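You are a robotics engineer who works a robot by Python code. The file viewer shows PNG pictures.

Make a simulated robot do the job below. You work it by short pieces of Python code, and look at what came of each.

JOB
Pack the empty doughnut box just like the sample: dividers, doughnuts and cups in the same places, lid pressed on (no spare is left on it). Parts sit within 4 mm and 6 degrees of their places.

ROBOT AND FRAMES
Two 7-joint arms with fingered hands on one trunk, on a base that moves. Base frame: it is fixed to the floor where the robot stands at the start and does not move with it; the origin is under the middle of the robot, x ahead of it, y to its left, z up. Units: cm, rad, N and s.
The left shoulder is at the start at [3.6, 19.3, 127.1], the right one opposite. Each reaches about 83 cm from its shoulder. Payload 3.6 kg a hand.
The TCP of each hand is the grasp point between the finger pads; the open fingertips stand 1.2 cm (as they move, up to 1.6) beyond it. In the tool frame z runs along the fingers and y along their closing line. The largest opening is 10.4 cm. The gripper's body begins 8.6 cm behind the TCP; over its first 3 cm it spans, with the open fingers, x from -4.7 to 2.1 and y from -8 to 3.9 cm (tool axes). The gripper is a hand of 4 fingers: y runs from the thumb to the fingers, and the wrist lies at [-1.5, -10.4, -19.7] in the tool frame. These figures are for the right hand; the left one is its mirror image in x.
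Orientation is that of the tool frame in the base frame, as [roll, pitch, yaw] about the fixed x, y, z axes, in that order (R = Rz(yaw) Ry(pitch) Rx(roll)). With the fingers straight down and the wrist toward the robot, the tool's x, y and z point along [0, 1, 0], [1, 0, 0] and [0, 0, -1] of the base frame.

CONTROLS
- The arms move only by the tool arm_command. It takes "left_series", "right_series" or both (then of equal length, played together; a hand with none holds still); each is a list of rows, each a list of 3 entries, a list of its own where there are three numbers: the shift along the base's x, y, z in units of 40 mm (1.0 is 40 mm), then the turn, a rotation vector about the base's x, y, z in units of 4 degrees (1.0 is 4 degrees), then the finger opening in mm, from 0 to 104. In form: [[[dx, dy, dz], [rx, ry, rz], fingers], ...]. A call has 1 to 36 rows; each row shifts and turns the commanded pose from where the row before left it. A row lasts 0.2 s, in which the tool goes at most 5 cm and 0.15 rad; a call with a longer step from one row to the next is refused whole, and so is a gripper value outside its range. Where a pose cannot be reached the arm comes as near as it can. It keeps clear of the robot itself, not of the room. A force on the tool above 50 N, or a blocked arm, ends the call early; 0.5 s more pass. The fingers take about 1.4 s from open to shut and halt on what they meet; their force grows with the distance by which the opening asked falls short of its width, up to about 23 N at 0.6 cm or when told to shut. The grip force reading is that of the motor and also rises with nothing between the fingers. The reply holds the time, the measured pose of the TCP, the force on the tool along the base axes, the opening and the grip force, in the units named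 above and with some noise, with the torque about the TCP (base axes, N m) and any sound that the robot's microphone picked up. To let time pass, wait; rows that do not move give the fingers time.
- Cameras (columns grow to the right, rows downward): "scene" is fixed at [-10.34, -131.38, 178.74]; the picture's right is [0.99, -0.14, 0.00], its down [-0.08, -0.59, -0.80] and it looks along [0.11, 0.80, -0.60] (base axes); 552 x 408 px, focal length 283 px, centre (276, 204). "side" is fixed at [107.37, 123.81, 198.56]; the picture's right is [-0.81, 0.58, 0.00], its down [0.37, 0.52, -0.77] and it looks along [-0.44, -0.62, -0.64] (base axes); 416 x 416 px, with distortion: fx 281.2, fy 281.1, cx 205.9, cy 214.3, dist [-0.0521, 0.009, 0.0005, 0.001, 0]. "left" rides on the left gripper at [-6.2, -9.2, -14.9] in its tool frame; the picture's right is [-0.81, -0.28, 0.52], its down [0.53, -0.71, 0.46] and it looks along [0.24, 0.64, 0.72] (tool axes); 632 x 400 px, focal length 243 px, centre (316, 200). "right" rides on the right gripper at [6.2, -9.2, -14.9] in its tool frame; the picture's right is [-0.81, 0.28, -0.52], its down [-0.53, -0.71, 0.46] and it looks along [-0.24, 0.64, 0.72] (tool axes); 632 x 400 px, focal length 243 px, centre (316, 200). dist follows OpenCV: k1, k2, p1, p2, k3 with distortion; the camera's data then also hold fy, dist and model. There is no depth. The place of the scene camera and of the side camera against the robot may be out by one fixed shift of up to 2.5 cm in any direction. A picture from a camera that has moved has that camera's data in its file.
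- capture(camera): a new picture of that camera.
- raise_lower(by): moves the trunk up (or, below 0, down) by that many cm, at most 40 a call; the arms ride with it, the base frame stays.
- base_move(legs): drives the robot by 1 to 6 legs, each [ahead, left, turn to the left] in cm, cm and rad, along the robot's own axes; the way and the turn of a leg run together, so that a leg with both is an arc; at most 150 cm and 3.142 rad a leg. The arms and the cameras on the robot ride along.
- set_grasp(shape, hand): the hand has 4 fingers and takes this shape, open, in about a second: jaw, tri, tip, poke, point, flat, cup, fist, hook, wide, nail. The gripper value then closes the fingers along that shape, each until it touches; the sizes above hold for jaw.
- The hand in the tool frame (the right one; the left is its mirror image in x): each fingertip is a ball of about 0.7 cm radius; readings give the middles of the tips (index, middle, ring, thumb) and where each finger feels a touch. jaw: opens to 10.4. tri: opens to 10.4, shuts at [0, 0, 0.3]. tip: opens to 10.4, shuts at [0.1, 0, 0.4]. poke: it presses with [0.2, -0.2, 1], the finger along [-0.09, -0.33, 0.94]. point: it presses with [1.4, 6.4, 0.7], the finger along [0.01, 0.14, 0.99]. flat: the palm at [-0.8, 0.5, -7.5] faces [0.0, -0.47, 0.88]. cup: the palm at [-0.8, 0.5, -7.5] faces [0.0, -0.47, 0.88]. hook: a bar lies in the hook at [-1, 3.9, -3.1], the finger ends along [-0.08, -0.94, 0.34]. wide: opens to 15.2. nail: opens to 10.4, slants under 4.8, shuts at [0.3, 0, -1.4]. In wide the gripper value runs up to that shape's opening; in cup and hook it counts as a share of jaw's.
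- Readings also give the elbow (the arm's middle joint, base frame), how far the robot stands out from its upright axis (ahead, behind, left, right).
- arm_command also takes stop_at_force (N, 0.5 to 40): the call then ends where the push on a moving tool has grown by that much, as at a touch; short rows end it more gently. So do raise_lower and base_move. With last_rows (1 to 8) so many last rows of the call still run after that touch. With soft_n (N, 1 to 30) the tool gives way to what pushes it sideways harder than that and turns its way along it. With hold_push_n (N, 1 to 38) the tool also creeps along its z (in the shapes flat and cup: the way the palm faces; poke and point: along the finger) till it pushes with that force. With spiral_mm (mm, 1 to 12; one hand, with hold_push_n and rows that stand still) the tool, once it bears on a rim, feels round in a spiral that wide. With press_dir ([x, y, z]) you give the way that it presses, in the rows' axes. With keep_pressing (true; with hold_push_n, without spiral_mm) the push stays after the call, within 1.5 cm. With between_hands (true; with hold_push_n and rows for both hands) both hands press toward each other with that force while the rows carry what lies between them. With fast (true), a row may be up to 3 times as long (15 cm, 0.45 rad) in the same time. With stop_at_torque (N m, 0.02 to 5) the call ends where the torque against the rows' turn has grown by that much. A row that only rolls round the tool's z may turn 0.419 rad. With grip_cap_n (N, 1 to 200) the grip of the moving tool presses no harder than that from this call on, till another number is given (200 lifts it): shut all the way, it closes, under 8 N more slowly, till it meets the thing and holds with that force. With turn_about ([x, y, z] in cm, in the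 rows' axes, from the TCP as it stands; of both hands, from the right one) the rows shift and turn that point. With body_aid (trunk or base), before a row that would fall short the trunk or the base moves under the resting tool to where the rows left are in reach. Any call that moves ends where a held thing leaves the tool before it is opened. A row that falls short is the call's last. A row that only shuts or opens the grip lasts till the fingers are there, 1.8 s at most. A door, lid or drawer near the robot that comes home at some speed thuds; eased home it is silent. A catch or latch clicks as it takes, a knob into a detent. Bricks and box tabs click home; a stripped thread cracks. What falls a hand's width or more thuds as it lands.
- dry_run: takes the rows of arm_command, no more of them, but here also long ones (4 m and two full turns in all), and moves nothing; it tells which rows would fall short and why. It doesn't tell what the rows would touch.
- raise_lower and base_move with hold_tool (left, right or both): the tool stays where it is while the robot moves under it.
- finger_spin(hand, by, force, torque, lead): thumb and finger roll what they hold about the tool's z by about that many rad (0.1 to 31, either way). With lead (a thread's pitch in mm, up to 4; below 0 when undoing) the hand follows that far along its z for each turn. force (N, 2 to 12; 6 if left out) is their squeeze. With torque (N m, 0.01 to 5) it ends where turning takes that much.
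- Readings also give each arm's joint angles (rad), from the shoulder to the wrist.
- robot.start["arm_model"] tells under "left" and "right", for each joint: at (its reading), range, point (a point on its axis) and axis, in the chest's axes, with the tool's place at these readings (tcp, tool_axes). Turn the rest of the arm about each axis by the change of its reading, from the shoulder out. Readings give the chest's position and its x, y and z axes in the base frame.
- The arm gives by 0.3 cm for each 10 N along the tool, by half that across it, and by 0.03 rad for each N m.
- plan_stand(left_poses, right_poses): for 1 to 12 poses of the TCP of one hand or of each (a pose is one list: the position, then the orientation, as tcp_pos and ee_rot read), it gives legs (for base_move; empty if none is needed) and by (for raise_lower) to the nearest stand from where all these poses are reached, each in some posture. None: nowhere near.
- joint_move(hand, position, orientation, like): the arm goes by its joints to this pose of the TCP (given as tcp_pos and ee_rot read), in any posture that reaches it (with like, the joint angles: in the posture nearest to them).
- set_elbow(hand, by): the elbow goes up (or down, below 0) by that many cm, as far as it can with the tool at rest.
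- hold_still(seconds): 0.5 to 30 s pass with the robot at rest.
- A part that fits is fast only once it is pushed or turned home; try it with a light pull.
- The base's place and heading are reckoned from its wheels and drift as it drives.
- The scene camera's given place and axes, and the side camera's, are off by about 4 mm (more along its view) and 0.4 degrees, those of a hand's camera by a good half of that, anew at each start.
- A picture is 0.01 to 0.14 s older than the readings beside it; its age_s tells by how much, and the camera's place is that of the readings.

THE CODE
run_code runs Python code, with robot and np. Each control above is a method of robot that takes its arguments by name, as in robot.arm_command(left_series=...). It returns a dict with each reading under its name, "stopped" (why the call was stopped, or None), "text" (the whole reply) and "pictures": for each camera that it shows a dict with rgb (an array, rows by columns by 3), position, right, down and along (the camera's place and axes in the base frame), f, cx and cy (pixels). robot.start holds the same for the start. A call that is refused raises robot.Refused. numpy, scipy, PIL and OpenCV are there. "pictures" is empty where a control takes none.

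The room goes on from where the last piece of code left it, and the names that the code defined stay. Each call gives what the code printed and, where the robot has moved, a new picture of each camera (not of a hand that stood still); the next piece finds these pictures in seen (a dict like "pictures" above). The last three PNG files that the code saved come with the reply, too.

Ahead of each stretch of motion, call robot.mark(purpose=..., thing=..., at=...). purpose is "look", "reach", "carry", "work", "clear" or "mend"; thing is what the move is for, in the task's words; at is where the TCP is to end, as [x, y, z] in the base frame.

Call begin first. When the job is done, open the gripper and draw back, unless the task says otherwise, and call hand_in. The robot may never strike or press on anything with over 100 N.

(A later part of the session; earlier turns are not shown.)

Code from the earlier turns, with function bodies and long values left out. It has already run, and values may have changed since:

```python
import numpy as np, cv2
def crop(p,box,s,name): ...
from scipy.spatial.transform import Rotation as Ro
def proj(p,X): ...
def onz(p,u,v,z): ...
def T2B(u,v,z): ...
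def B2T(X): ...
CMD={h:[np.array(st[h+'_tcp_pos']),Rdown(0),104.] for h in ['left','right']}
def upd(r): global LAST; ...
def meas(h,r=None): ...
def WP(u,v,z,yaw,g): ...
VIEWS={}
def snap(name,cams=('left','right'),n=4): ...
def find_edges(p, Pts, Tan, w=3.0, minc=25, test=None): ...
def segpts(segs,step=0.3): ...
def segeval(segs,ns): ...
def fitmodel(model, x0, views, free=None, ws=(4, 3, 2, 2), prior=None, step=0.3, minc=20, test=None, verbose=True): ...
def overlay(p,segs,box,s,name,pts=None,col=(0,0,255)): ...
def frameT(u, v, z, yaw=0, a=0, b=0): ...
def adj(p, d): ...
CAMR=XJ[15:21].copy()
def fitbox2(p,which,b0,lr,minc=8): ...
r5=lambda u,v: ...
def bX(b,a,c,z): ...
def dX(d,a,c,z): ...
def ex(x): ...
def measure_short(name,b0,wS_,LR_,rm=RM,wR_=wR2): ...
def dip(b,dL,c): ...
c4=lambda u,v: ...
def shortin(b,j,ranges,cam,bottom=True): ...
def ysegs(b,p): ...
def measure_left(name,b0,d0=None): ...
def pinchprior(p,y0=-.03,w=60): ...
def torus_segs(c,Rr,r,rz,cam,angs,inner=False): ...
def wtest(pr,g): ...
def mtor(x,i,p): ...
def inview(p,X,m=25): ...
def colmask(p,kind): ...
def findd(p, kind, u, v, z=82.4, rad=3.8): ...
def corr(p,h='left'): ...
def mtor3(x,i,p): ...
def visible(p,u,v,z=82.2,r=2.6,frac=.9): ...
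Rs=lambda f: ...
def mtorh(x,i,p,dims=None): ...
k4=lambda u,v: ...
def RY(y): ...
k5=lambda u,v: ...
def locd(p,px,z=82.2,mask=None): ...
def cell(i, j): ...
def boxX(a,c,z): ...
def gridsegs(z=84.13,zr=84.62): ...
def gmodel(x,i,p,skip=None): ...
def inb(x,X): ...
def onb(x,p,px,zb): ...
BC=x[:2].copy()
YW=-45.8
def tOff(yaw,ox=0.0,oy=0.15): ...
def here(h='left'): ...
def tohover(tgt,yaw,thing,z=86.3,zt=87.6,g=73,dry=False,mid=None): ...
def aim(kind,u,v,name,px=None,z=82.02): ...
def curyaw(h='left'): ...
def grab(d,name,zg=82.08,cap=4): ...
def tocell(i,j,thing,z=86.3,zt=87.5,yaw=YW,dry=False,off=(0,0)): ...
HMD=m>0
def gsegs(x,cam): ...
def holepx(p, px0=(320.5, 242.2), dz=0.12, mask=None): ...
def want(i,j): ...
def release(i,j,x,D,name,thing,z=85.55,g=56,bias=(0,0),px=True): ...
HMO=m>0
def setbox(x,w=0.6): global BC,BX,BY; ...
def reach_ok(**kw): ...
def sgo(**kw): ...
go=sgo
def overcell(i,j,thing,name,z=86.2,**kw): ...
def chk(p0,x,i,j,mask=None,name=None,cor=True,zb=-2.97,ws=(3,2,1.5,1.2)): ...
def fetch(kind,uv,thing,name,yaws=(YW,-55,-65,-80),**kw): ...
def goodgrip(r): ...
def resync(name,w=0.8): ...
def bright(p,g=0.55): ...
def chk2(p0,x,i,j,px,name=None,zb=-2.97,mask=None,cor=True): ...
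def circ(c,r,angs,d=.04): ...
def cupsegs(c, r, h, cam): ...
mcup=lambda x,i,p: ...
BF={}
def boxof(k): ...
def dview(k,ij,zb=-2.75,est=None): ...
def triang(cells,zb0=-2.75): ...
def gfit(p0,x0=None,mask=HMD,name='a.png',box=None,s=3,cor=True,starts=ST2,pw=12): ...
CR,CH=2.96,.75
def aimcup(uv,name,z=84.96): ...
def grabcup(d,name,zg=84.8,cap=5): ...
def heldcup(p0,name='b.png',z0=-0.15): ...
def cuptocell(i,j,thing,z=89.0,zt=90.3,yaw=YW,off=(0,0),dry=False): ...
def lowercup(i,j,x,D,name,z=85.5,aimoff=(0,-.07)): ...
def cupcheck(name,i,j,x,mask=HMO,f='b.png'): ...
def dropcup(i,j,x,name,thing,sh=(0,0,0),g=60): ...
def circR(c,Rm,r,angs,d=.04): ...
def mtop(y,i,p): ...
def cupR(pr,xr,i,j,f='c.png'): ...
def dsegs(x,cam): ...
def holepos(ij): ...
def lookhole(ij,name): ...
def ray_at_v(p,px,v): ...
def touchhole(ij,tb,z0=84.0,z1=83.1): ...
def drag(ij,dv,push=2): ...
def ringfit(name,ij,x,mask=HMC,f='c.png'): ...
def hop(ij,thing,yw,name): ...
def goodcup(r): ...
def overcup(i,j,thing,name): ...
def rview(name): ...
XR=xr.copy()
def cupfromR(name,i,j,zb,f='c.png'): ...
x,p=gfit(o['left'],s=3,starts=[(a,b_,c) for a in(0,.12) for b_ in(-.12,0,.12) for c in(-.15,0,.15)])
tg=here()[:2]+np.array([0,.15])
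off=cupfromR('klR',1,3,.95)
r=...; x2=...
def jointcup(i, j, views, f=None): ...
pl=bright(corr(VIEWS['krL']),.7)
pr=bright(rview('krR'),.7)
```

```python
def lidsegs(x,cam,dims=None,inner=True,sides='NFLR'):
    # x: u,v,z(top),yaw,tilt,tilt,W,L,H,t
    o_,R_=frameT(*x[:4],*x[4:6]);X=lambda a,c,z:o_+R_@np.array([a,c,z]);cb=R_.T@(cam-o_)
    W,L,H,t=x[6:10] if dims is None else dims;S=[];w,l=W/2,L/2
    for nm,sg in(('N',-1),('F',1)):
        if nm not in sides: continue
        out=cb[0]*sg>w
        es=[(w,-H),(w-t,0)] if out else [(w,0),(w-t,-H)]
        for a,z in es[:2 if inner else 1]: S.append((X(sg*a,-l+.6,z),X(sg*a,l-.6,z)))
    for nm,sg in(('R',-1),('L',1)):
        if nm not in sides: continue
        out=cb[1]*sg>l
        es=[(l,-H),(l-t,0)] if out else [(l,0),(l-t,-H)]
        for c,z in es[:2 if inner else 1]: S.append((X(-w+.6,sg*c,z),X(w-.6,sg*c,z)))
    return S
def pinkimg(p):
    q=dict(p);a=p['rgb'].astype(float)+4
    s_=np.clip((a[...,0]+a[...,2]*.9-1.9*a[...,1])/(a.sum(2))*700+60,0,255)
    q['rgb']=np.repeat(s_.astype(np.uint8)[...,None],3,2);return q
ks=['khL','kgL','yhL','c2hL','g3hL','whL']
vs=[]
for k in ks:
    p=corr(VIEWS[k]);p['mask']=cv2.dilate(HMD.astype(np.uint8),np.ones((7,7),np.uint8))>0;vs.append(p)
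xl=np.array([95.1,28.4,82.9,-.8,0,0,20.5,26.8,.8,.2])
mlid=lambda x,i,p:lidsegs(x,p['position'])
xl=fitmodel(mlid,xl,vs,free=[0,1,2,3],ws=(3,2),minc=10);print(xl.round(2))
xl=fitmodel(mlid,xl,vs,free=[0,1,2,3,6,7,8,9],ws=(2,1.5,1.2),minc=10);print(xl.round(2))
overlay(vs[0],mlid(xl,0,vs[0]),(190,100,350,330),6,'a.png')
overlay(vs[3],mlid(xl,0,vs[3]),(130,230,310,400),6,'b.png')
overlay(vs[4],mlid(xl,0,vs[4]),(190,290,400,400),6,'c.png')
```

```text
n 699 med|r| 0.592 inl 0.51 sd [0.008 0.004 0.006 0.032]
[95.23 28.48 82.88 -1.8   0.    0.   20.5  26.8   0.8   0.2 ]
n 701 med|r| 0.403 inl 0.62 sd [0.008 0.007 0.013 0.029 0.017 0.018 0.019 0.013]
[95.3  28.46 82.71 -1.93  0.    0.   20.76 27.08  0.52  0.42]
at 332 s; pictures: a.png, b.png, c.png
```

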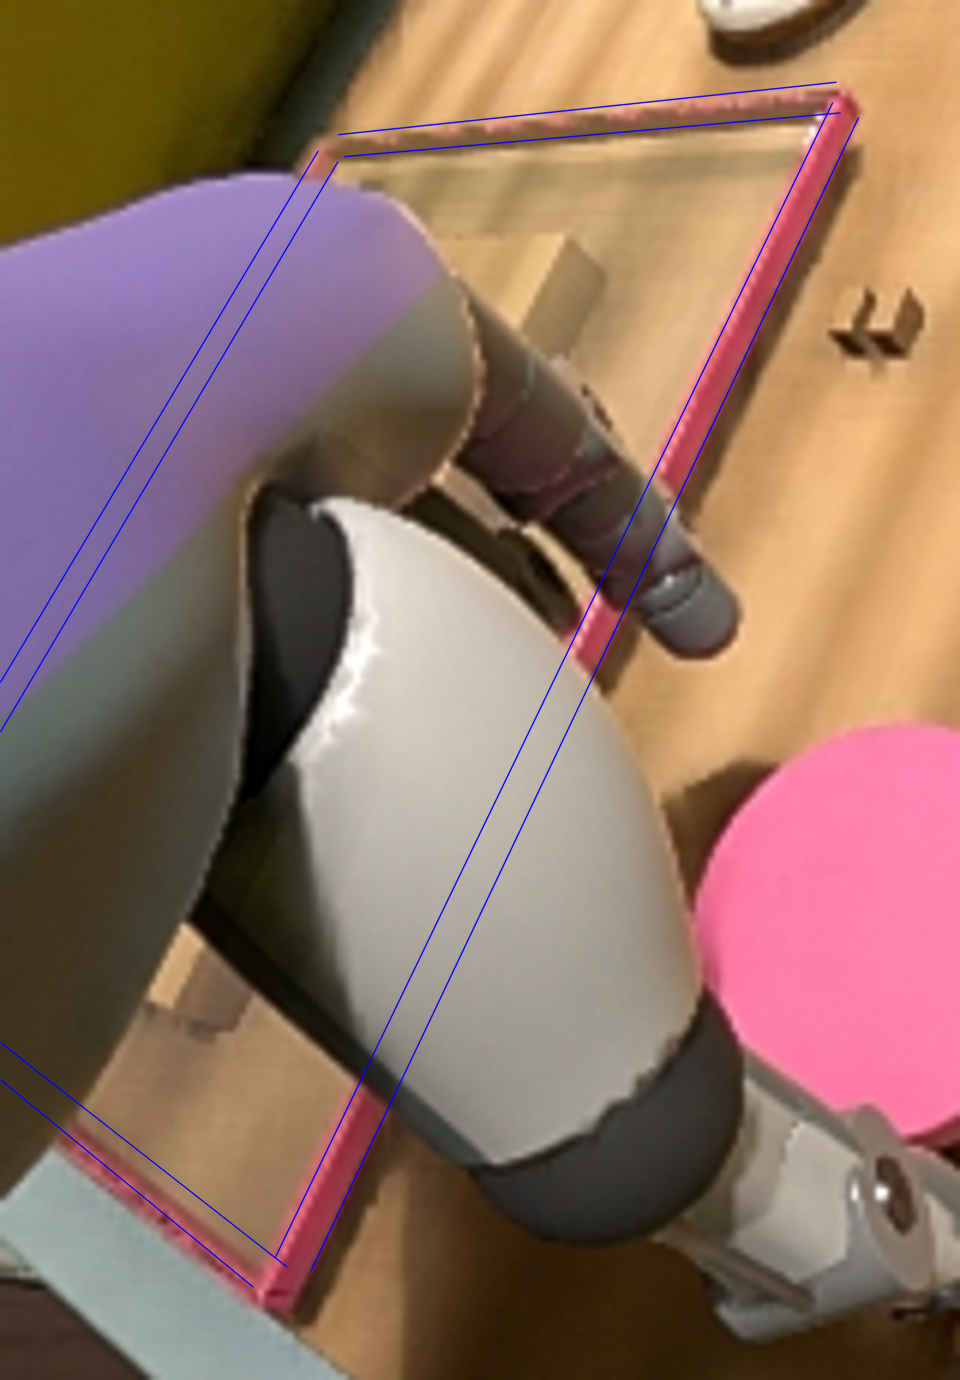

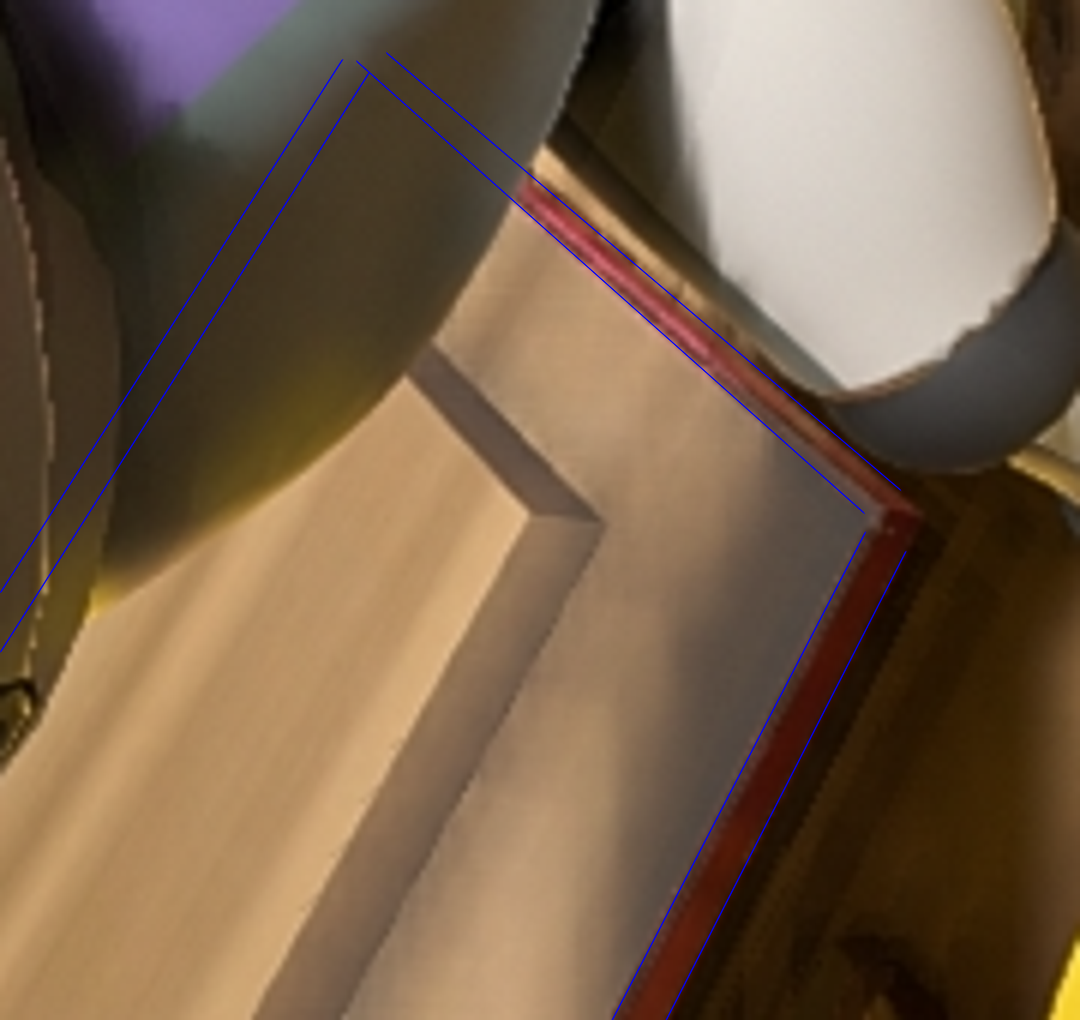

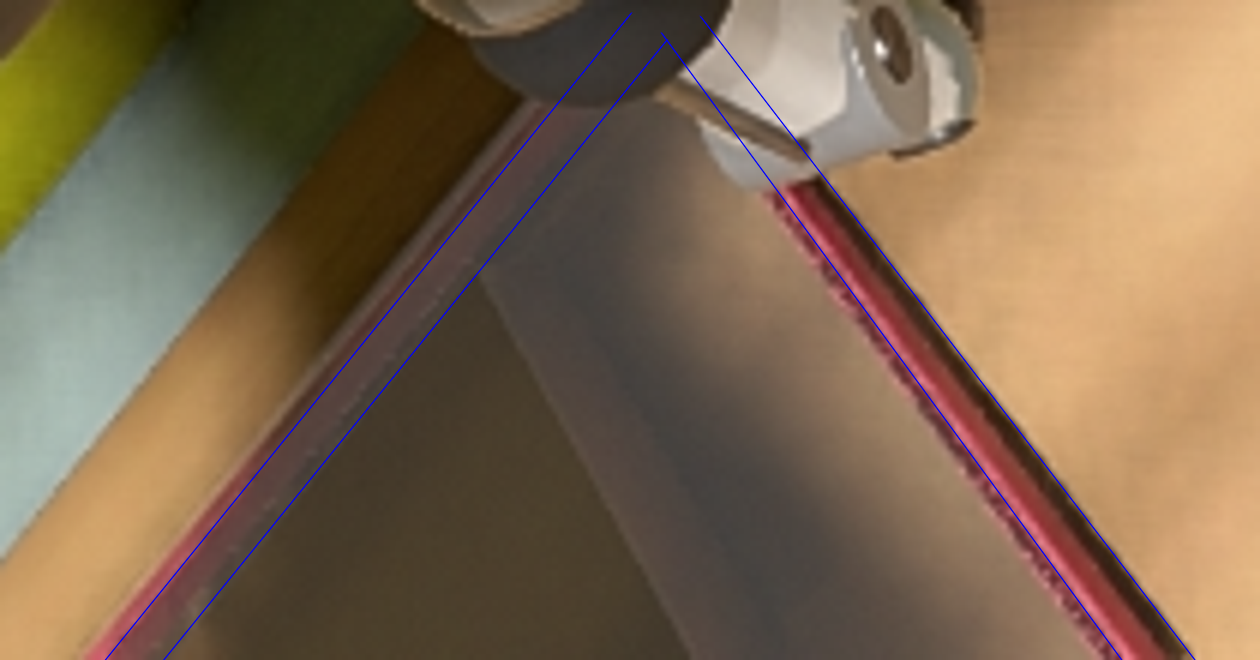

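```python
crop(VIEWS['wgL'],(320,20,632,150),4,'a.png')
crop(VIEWS['c3hL'],(440,20,632,170),6,'b.png')
crop(VIEWS['m3R'],(200,30,380,215),6,'c.png')
```

```text
at 332 s; pictures: a.png, b.png, c.png
```

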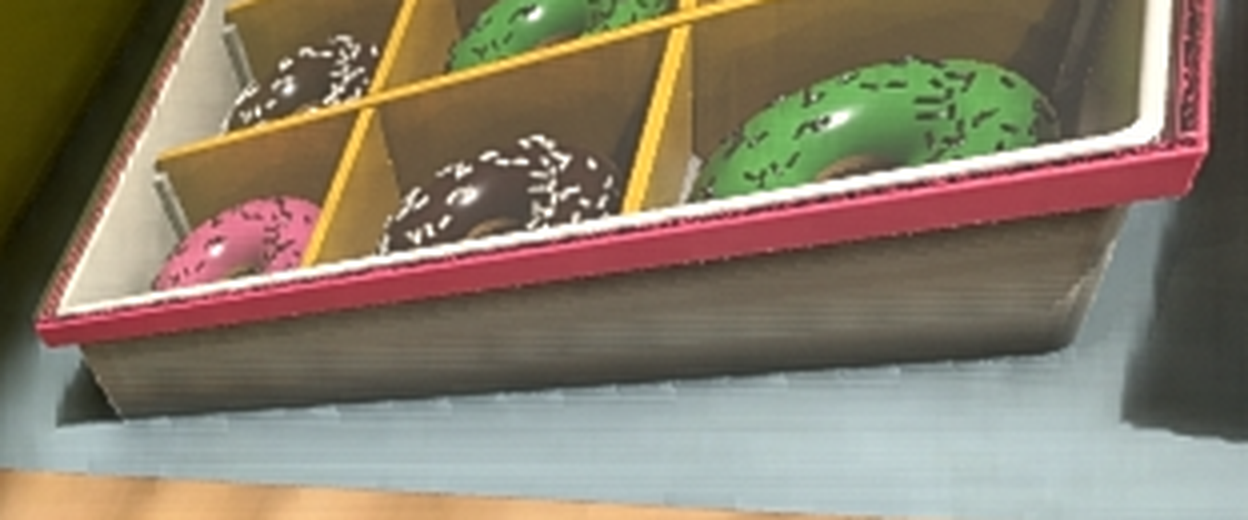

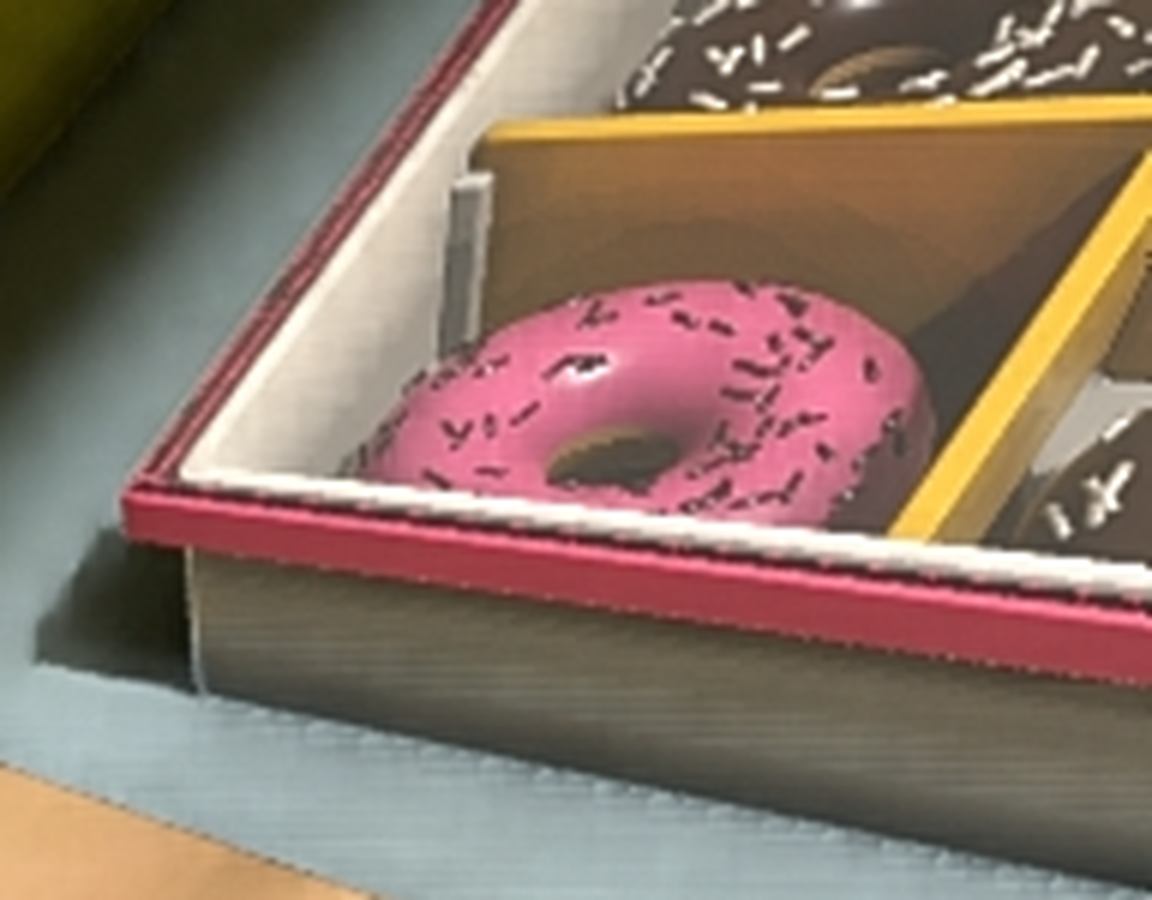

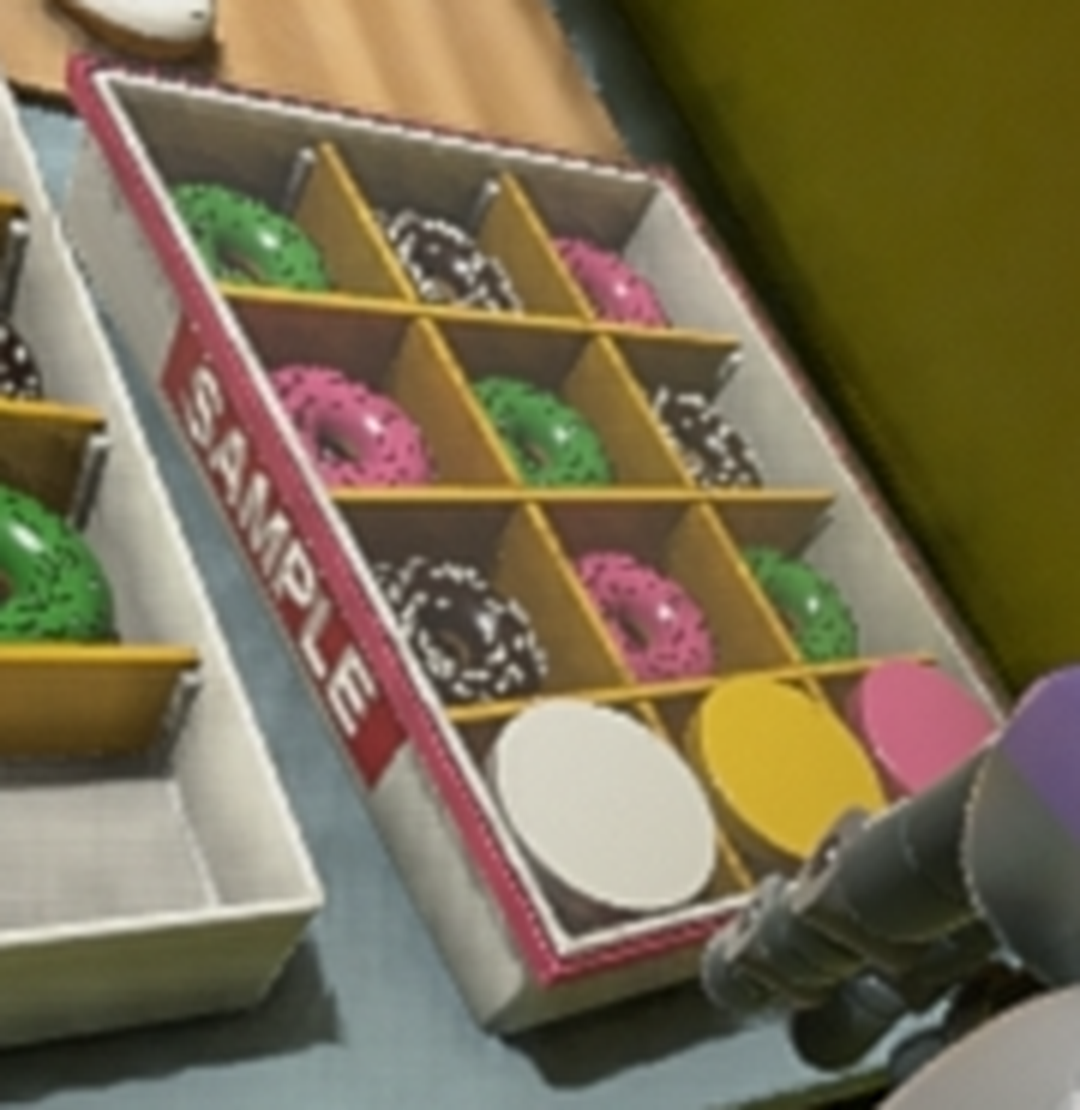

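```python
pp=corr(VIEWS['wgL']);f4=lambda a,b_:(320+a/4,20+b_/4)
for zt in(84.65,84.8,84.95):
    A=B2T(onz(pp,*f4(1207,151),zt));Bq=B2T(onz(pp,*f4(35,322),zt));a_=B2T(onz(pp,*f4(1160,143),84.65));b_=B2T(onz(pp,*f4(54,315),84.65))
    print(zt,'skirt top corners',A.round(2),Bq.round(2),'W',np.linalg.norm(A-Bq).round(2),'rim',a_.round(2),b_.round(2),np.linalg.norm(a_-b_).round(2))
    for C,px in((A,f4(1192,193)),(Bq,f4(47,346))):
        hh=min(np.arange(.3,1.5,.01),key=lambda h:np.linalg.norm(proj(pp,T2B(C[0],C[1],zt-h))-px));print('  H',round(hh,2),np.linalg.norm(proj(pp,T2B(C[0],C[1],zt-hh))-px).round(2))
def pose6(u,v,z,yaw):
    return list(T2B(u,v,z))+list(Ro.from_matrix(RY(yaw)).as_euler('xyz'))
LP=[pose6(95.5,42.8,82.7,-1.5),pose6(95.5,43.5,88,-1.5),pose6(72.8,-12,84.5,-1),pose6(72.8,-12,89,-1),pose6(84,15,89,-1)]
RP=[pose6(94.9,14.2,82.7,-1.5),pose6(94.9,13.5,88,-1.5),pose6(72.5,-40.2,84.5,-1),pose6(72.5,-40.2,89,-1),pose6(84,-13,89,-1)]
r=robot.plan_stand(left_poses=LP,right_poses=RP);print({k:v for k,v in r.items() if k!='pictures'})
print(robot.start['arm_model']['right'])
```

```text
84.65 skirt top corners [ 84.77 -14.69  84.65] [105.41 -13.32  84.65] W 20.68 rim [ 85.24 -14.96  84.65] [104.85 -13.52  84.65] 19.66
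  H 0.67 0.85
  H 0.84 0.71
84.8 skirt top corners [ 84.79 -14.51  84.8 ] [105.23 -13.16  84.8 ] W 20.48 rim [ 85.24 -14.96  84.65] [104.85 -13.52  84.65] 19.66
  H 0.66 0.84
  H 0.83 0.71
84.95 skirt top corners [ 84.81 -14.34  84.95] [105.04 -13.    84.95] W 20.27 rim [ 85.24 -14.96  84.65] [104.85 -13.52  84.65] 19.66
  H 0.65 0.85
  H 0.82 0.71
{'stopped': None, 'text': 'legs: [[-7.5, 15.0, 0.0]]\nby: -20.0', 'legs': [[-7.5, 15.0, 0.0]], 'by': -20.0}
{'at': [-0.0747, 0.66654, 0.74508, 2.49041, 0.9608, -1.66435, 0.17034], 'range': [[-1.15192, 2.96706], [-0.40143, 2.56563], [-2.56563, 2.56563], [0.03491, 2.51327], [-2.86234, 2.86234], [-2.00713, 2.00713], [-3.00197, 3.00197]], 'point': [[2.0, -12.46, 0.0], [2.0, -19.26, 0.0], [1.45, -25.05, -7.34], [2.4, -40.1, -23.4], [8.76, -40.88, -16.17], [18.75, -37.57, 0.35], [23.17, -37.57, -2.92]], 'axis': [[0.0, -1.0, 0.0], [-0.9972, 0.0, 0.0747], [-0.0587, -0.6182, -0.7838], [-0.6422, -0.5777, 0.5038], [0.5099, 0.1687, 0.8435], [0.1012, -0.9855, 0.136], [0.8029, 0.0002, -0.5961]], 'slides': [False, False, False, False, False, False, False], 'tcp': [34.34, -36.07, -15.62], 'tool_axes': [[-0.0001, 1.0, 0.0002], [0.9593, 0.0001, 0.2825], [0.2825, 0.0002, -0.9593]]}
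at 332 s; pictures: scene, side
```

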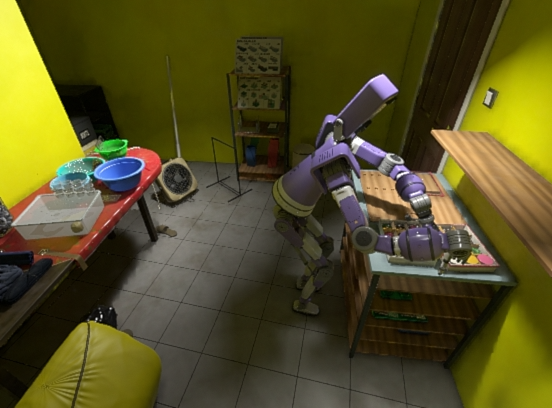

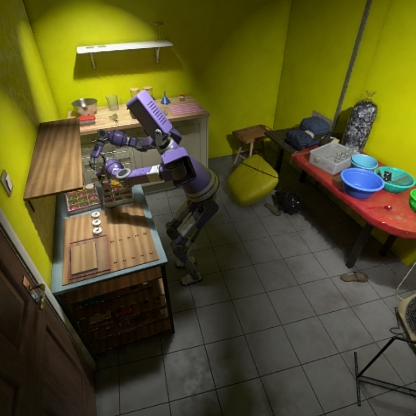

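```python
h=here()
robot.mark(purpose='reach',thing='lid',at=list(T2B(95.6,42.9,82.5)))
r=go(left=[WP(h[0],h[1],87.2,YW,59),WP(h[0]+.6,h[1]+3,88.5,-43,61),WP(83,-13,88.5,-33,66)],vmax=3.6)
o=snap('m4',('right','left'),n=1);pr=rview('m4R')
cupR(pr,XR,1,3,'b.png');cupR(pr,XR,0,3,'c.png');crop(o['right'],(0,0,330,250),4,'a.png')
```

```text
t 334.5 stopped: None
  left T [ 82.92 -13.06  88.47] yaw -33.12 zax [-0.    -0.003 -1.   ] F [-0.1 -0.1 -0.7] M [-0.02  0.    0.01] w 6.73 gf 0.1
  | left joints allow a turn about the tool's z of: [2.094, -2.269]
  | stops so far: 1
n 126 med|r| 0.155 inl 0.95 sd [0.019 0.031 0.046]
level fit [ 0.12  0.18 -0.1 ]
n 126 med|r| 0.154 inl 0.94 sd [0.03  0.051 0.075 0.402 0.395]
tilt fit [ 0.17  0.28 -0.23] [ 0.5 -0.8]
n 126 med|r| 0.126 inl 0.92 sd [0.005 0.021 0.031]
level fit [-0.07 -0.05 -0.25]
n 126 med|r| 0.101 inl 0.92 sd [0.007 0.027 0.042 0.343 0.271]
tilt fit [-0.06  0.01 -0.34] [ 1.  -0.5]
at 335 s; pictures: scene, left, side, b.png, c.png, a.png
```

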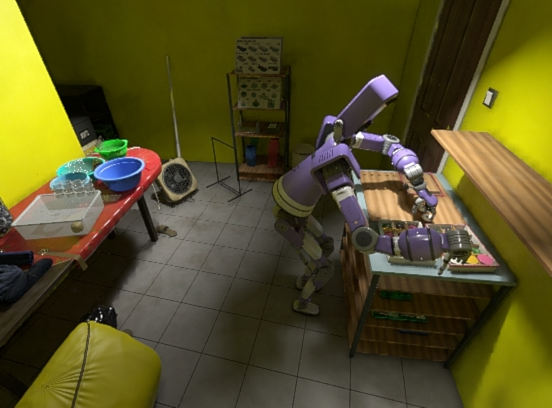

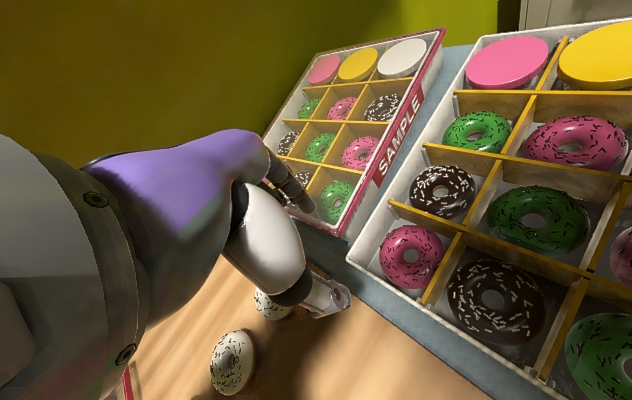

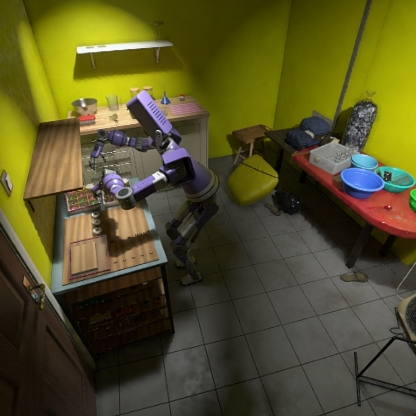

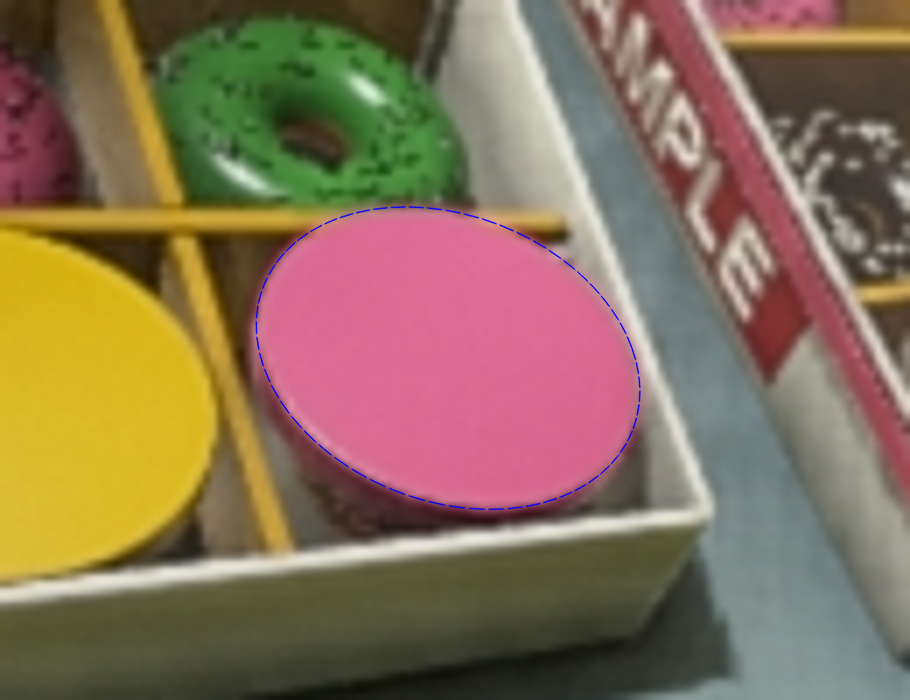

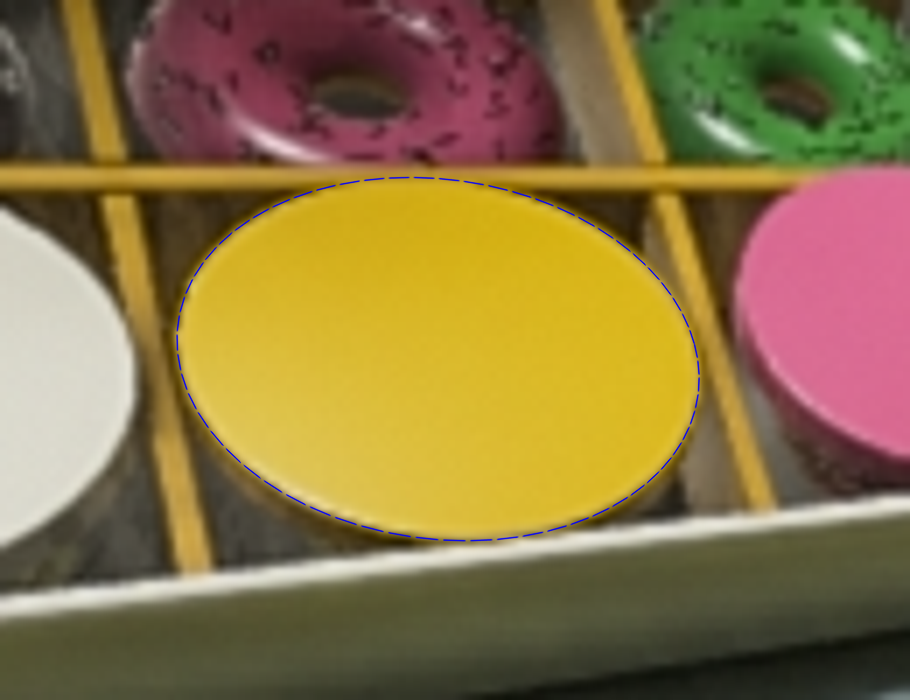

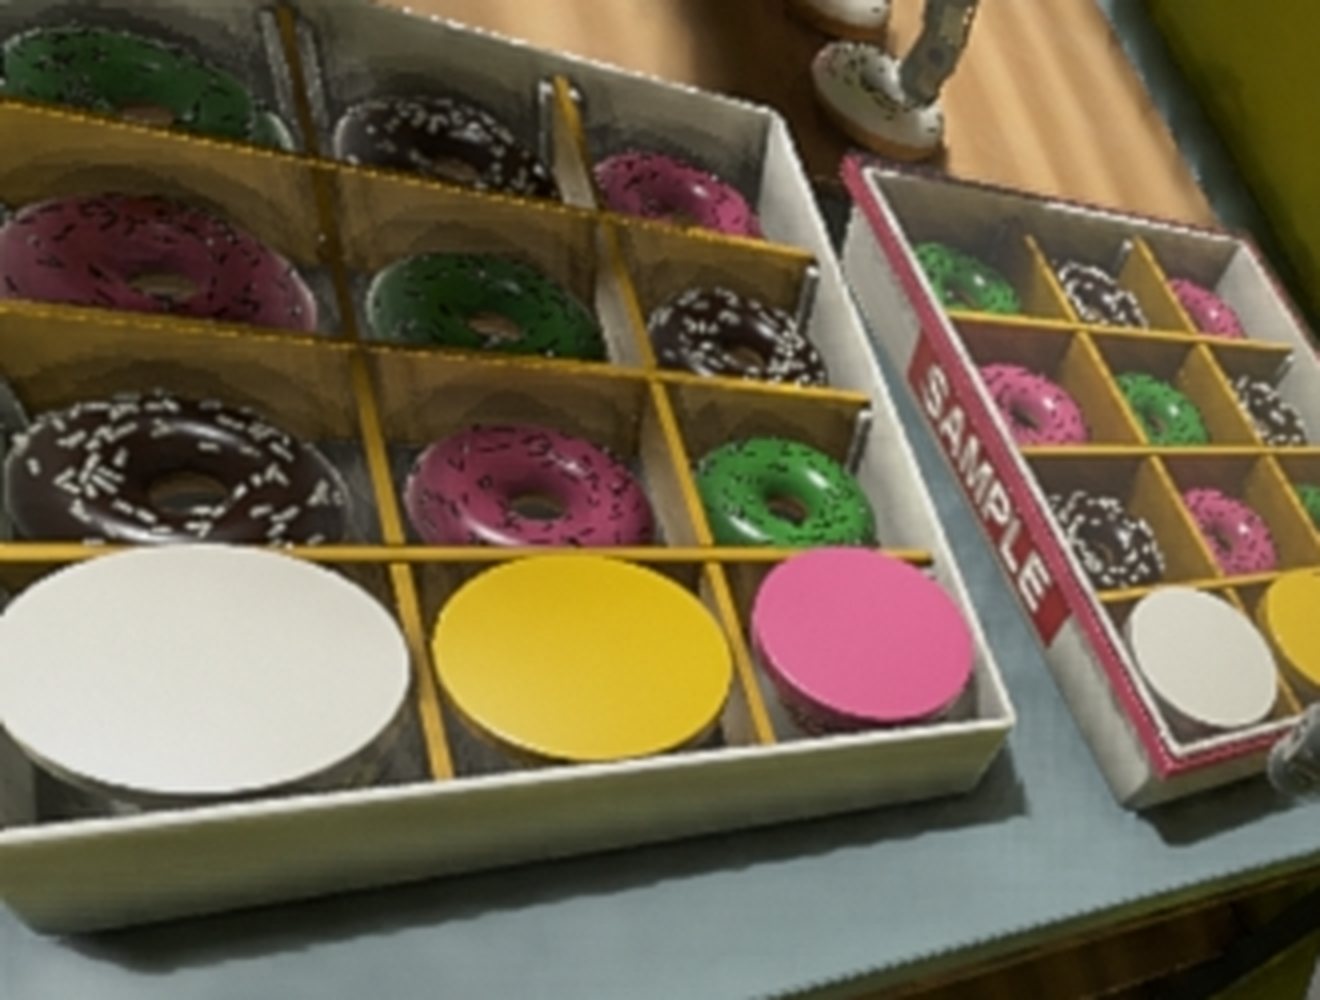

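```python
x,pl=gfit(VIEWS['m4L'],name='a.png',s=3);BF['m4L']=x
for ij in((1,0),(1,1),(1,2),(0,0),(0,1),(0,2),(-1,0)):
    v=dview('m4L',ij,-2.81)
    print(ij,None if v is None else (v[0][:2]-want(*ij)).round(2))
pl=corr(VIEWS['m4L']);pr=rview('m4R')
jointcup(1,3,[(pl,x),(pr,XR)]);jointcup(0,3,[(pl,x),(pr,XR)])
SH=10.5;LY=-1.5
lc=np.array([95.25,28.45])
def lidpose(c,yaw,side,gap,z,g=70,du=0):
    y=np.radians(yaw);q=np.array(c)+side*(13.45+.7+gap)*np.array([-np.sin(y),np.cos(y)])+du*np.array([np.cos(y),np.sin(y)]);return WP(*q,z,yaw,g)
print(CMD['right'],B2T(meas('right')[0]))
cs=lc-np.array([0,SH])
wl=[WP(88,6,88.3,-18,68),lidpose(cs,LY,1,1.0,86.8)]
wr=[WP(82,-42,91,36,95),WP(88,-20,88.8,15,80),lidpose(cs,LY,-1,1.0,86.8)]
go(left=wl,right=wr,dry=True)
# the rest of the way, as seen from the shifted base
cb=BC-np.array([0,SH])
W2={s_:[lidpose(cs,LY,s_,0,82.5),lidpose(cs,LY,s_,0,88.2),lidpose(cb,-1,s_,0,88.2),lidpose(cb,-1,s_,0,84.3),lidpose(cb,-1,s_,-2,85.5)] for s_ in(1,-1)}
go(left=wl+W2[1],right=wr+W2[-1],dry=True,n=36)
```

```text
box [ 72.731 -26.116  84.482  -0.976   0.201  -0.014] inl 204 / 274
(1, 0) [-0.3   0.01]
(1, 1) [0.13 0.02]
(1, 2) [-0.06  0.07]
(0, 0) [-0.04  0.14]
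(0, 1) [-0.12  0.04]
(0, 2) [-0.14 -0.12]
(-1, 0) None
(1, 3) [ 0.07  0.05  0.09 -0.26 -0.3 ] 191
(0, 3) [-0.06  0.01 -0.34  1.01 -0.68] 113
[array([ 64.81326573, -68.55100718,  93.        ]), array([[-0.46019978,  0.88781539,  0.        ],
       [ 0.88781539,  0.46019978,  0.        ],
       [ 0.        ,  0.        , -1.        ]]), 104] [ 79.99577448 -49.91739041  92.92      ]
20 rows: every row is in reach
36 rows: every row is in reach
at 335 s; pictures: scene, side, a.png
```

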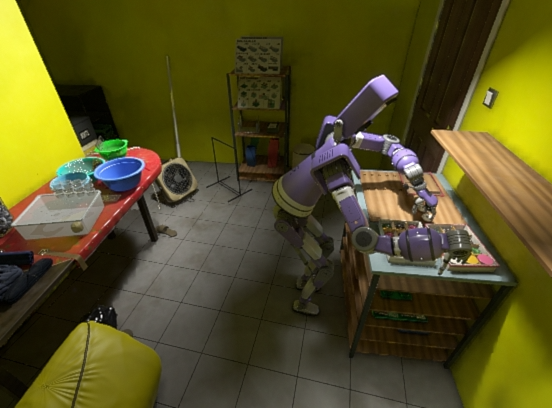

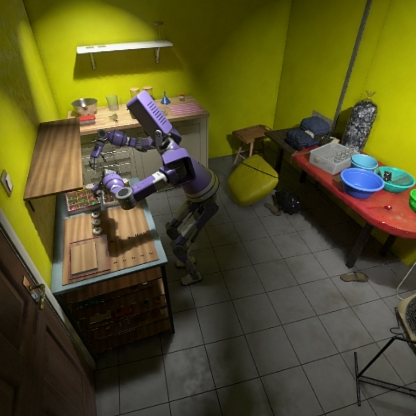

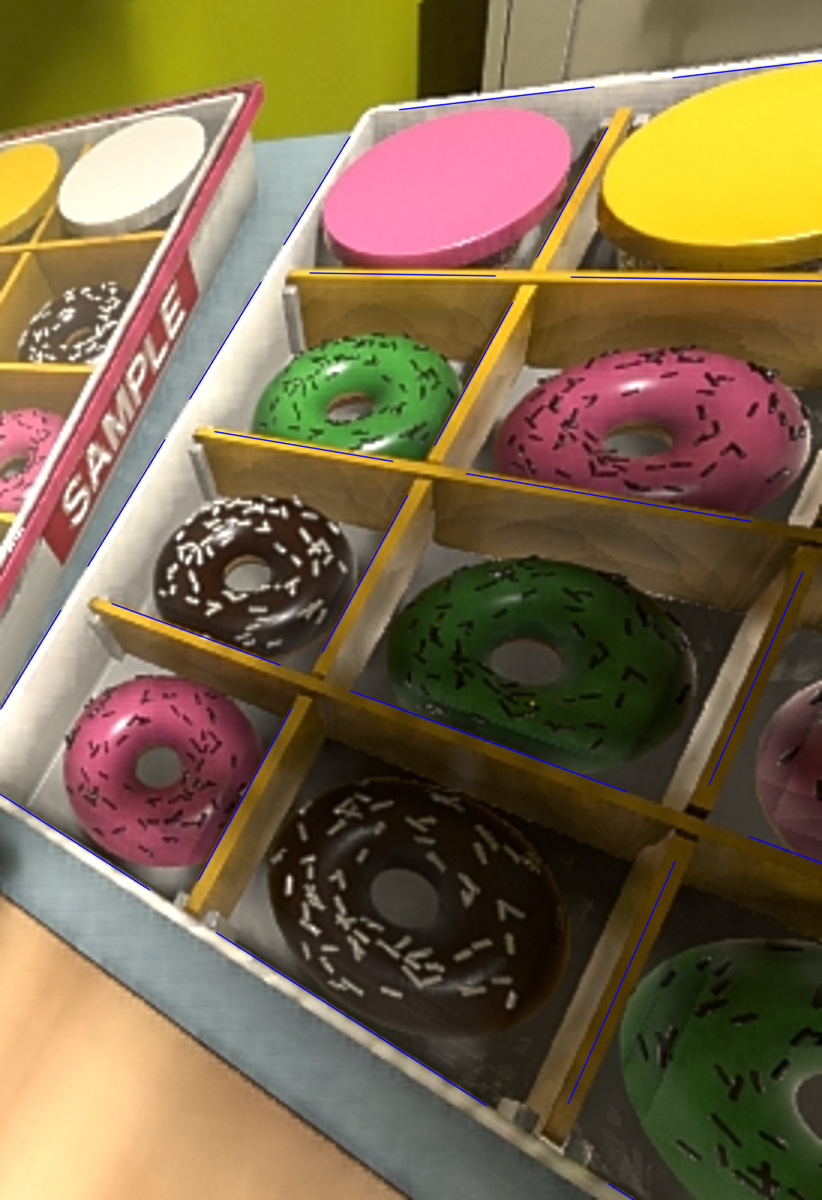

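```python
crop(VIEWS['m4L'],(330,20,632,110),5,'a.png')
crop(VIEWS['c3rL'],(500,55,632,175),7,'b.png')
pl=corr(VIEWS['m4L'])
for nm,c0 in(('pink',(79.1,-35.8)),('yellow',(72.6,-35.8)),('s-white',(90.4,-37.4))):
    y=fitmodel(mcup,[*c0,84.5,CR,CH],[pl],free=[0,1],ws=(5,3,2),step=.2,minc=10,verbose=False)
    y=fitmodel(mcup,y,[pl],free=[0,1,2,4],ws=(1.5,1.2),step=.2,minc=10);print(nm,y.round(2))
```

```text
n 137 med|r| 0.121 inl 0.89 sd [0.01  0.036 0.029 0.015]
pink [ 79.1  -35.87  84.55   2.96   0.77]
n 83 med|r| 0.096 inl 0.86 sd [0.013 0.072 0.062 0.016]
yellow [ 72.39 -36.03  84.59   2.96   0.81]
n 138 med|r| 0.098 inl 0.9 sd [0.04  0.055 0.041 0.017]
s-white [ 90.4  -37.74  84.54   2.96   0.77]
at 335 s; pictures: a.png, b.png
```

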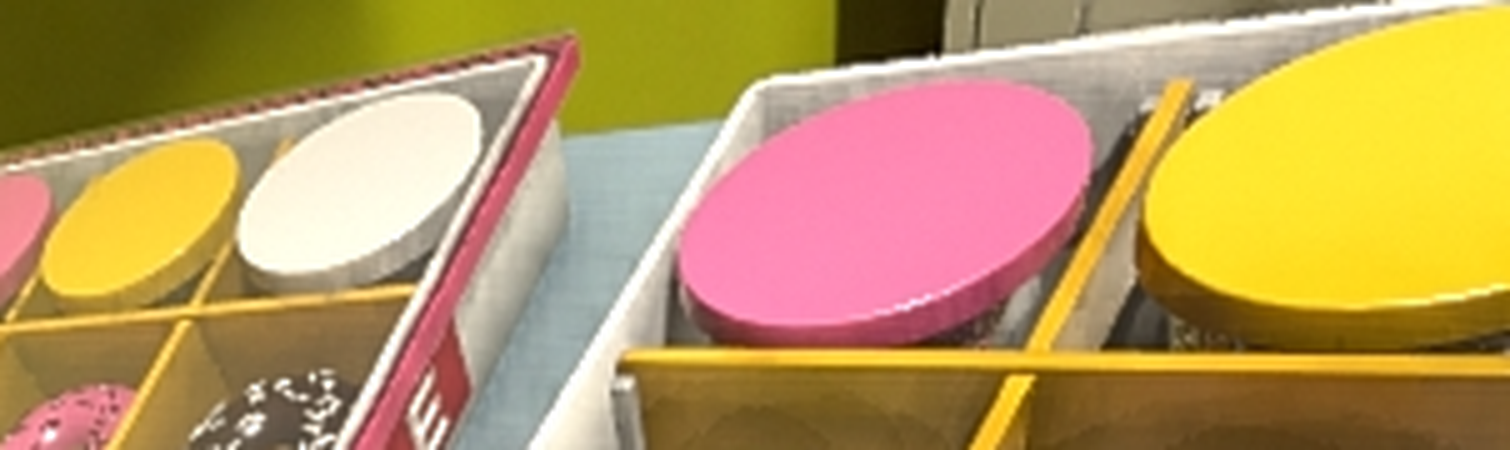

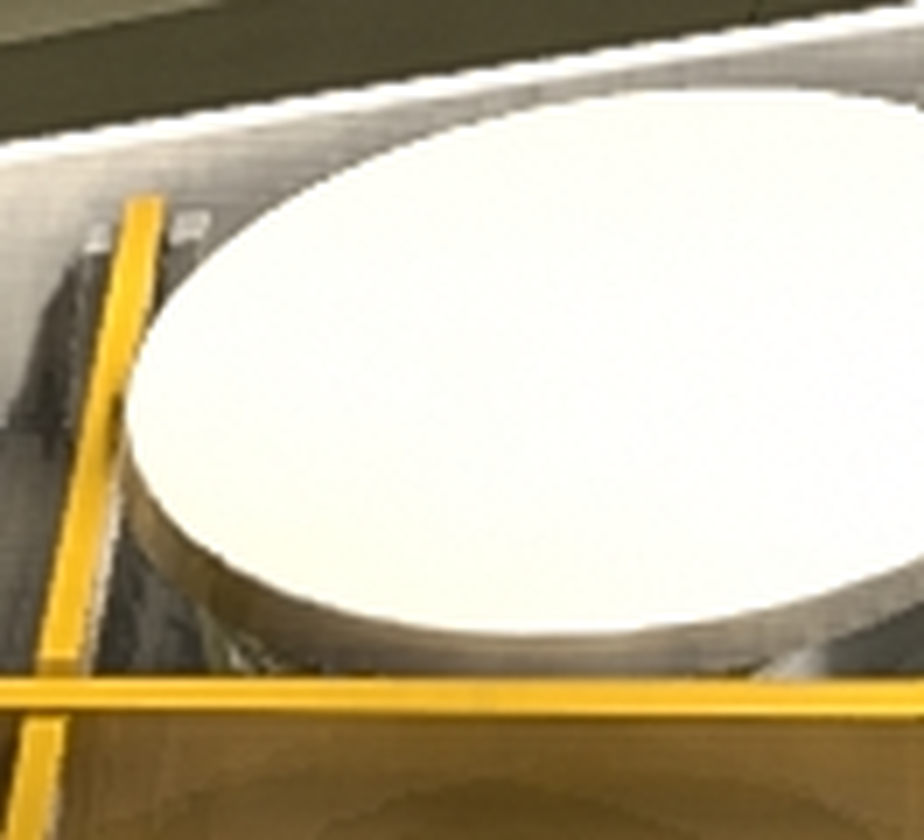

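```python
robot.mark(purpose='reach',thing='lid',at=list(T2B(94.9,14.3,82.5)))
r=upd(robot.set_grasp(shape='tip',hand='right'))
r=go(left=wl,right=wr,vmax=3.8)
print(r['text'])
```

```text
t 339.7 stopped: None
  left T [95.77 33.07 86.93] yaw -1.77 zax [-0.005  0.002 -1.   ] F [0.  0.2 0.1] M [ 0.03 -0.02  0.  ] w 7.03 gf 0.1
  right T [94.58  2.85 86.75] yaw -0.92 zax [ 0.002 -0.002 -1.   ] F [0.6 0.9 0.1] M [-0.    0.01  0.01] w 6.84 gf 0.1
  | left joints allow a turn about the tool's z of: [0.873, -1.92]
  | right joints allow a turn about the tool's z of: [0.524, -1.222]
  | stops so far: 1
time: 339.7
left_tcp_pos: [101.01, 7.86, 86.93]
left_ee_rot: [-3.137, -0.002, 1.285]
left_wrist_force: [0.1, 0.2, 0.1]
left_moment: [0.02, -0.03, 0.0]
left_grip_width: 7.03
left_finger_force: 0.1
left_shape: tip
left_fingertips: [[-0.04, 4.16, 0.36], [0.88, -0.39, -4.7], [2.49, -0.69, -5.51], [-0.01, -4.18, 0.29]]
left_joint angles: [1.803, 1.091, -1.478, 1.299, 1.279, -0.782, 0.351]
left_elbow: [65.43, 24.09, 112.07]
right_tcp_pos: [92.24, -21.08, 86.75]
right_ee_rot: [3.14, 0.002, 1.3]
right_wrist_force: [0.8, 0.7, 0.1]
right_moment: [0.0, 0.01, 0.01]
right_grip_width: 6.84
right_finger_force: 0.1
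right_shape: tip
right_fingertips: [[0.0, 4.12, 0.4], [-0.93, -0.45, -4.71], [-2.6, -0.81, -5.49], [-0.04, -4.3, 0.31]]
right_joint angles: [1.534, -0.143, -0.967, 1.061, 0.26, -1.379, 0.866]
right_elbow: [56.94, -34.38, 101.61]
left joints allow a turn about the tool's z of: [0.873, -1.92]
right joints allow a turn about the tool's z of: [0.524, -1.222]
trunk travel left (down, up): [-39.5, 14.1]
robot x, y, heading: [28.89, -11.31, -0.326]
stands out: [69.0, 26.0, 53.3, 26.0]
chest position: [33.88, -13.27, 117.2]
chest axes: [[0.8314, -0.2804, -0.4798], [0.3196, 0.9476, 0.0], [0.4546, -0.1533, 0.8774]]
stops so far: 1
at 340 s; pictures: scene, right, left, side
```

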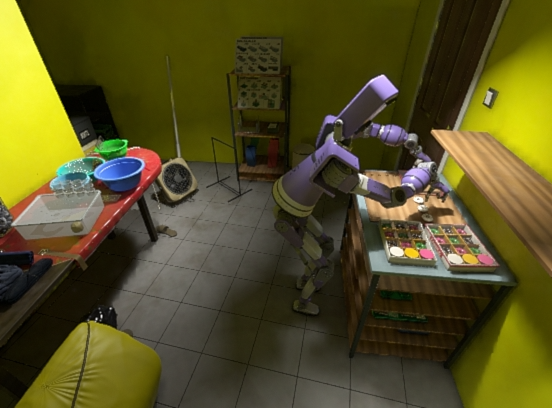

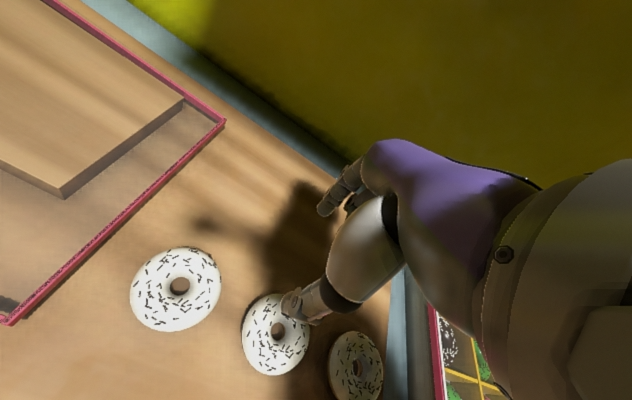

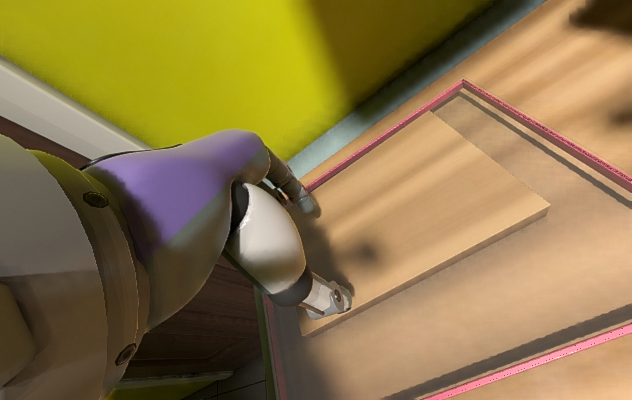

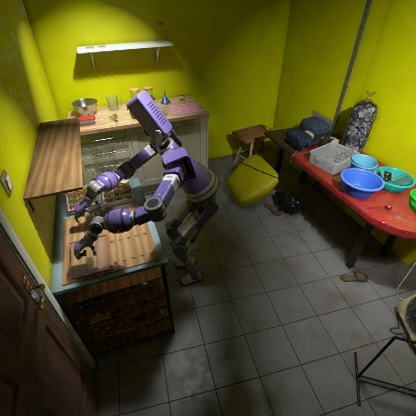

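```python
o=snap('L0',n=1)
HMTL=cv2.dilate(HMD.astype(np.uint8),np.ones((5,5),np.uint8))>0
m=np.zeros((400,632),np.uint8)
cv2.fillPoly(m,[np.array([(632,150),(550,165),(450,150),(385,133),(360,150),(310,210),(325,235),(322,275),(275,295),(280,325),(320,330),(365,305),(405,275),(470,340),(505,400),(632,400)])],1);HMTR=m>0
def lv(name):
    pl=corr(VIEWS[name+'L']);pl['mask']=HMTL;pr=adj(VIEWS[name+'R'],CAMR);pr['mask']=HMTR;return pl,pr
pl,pr=lv('L0')
crop(pinkimg(pl),(250,40,632,400),3,'a.png');crop(pinkimg(pr),(0,0,300,360),3,'b.png')
crop(pl,(420,60,520,130),12,'c.png')
```

```text
at 340 s; pictures: a.png, b.png, c.png
```

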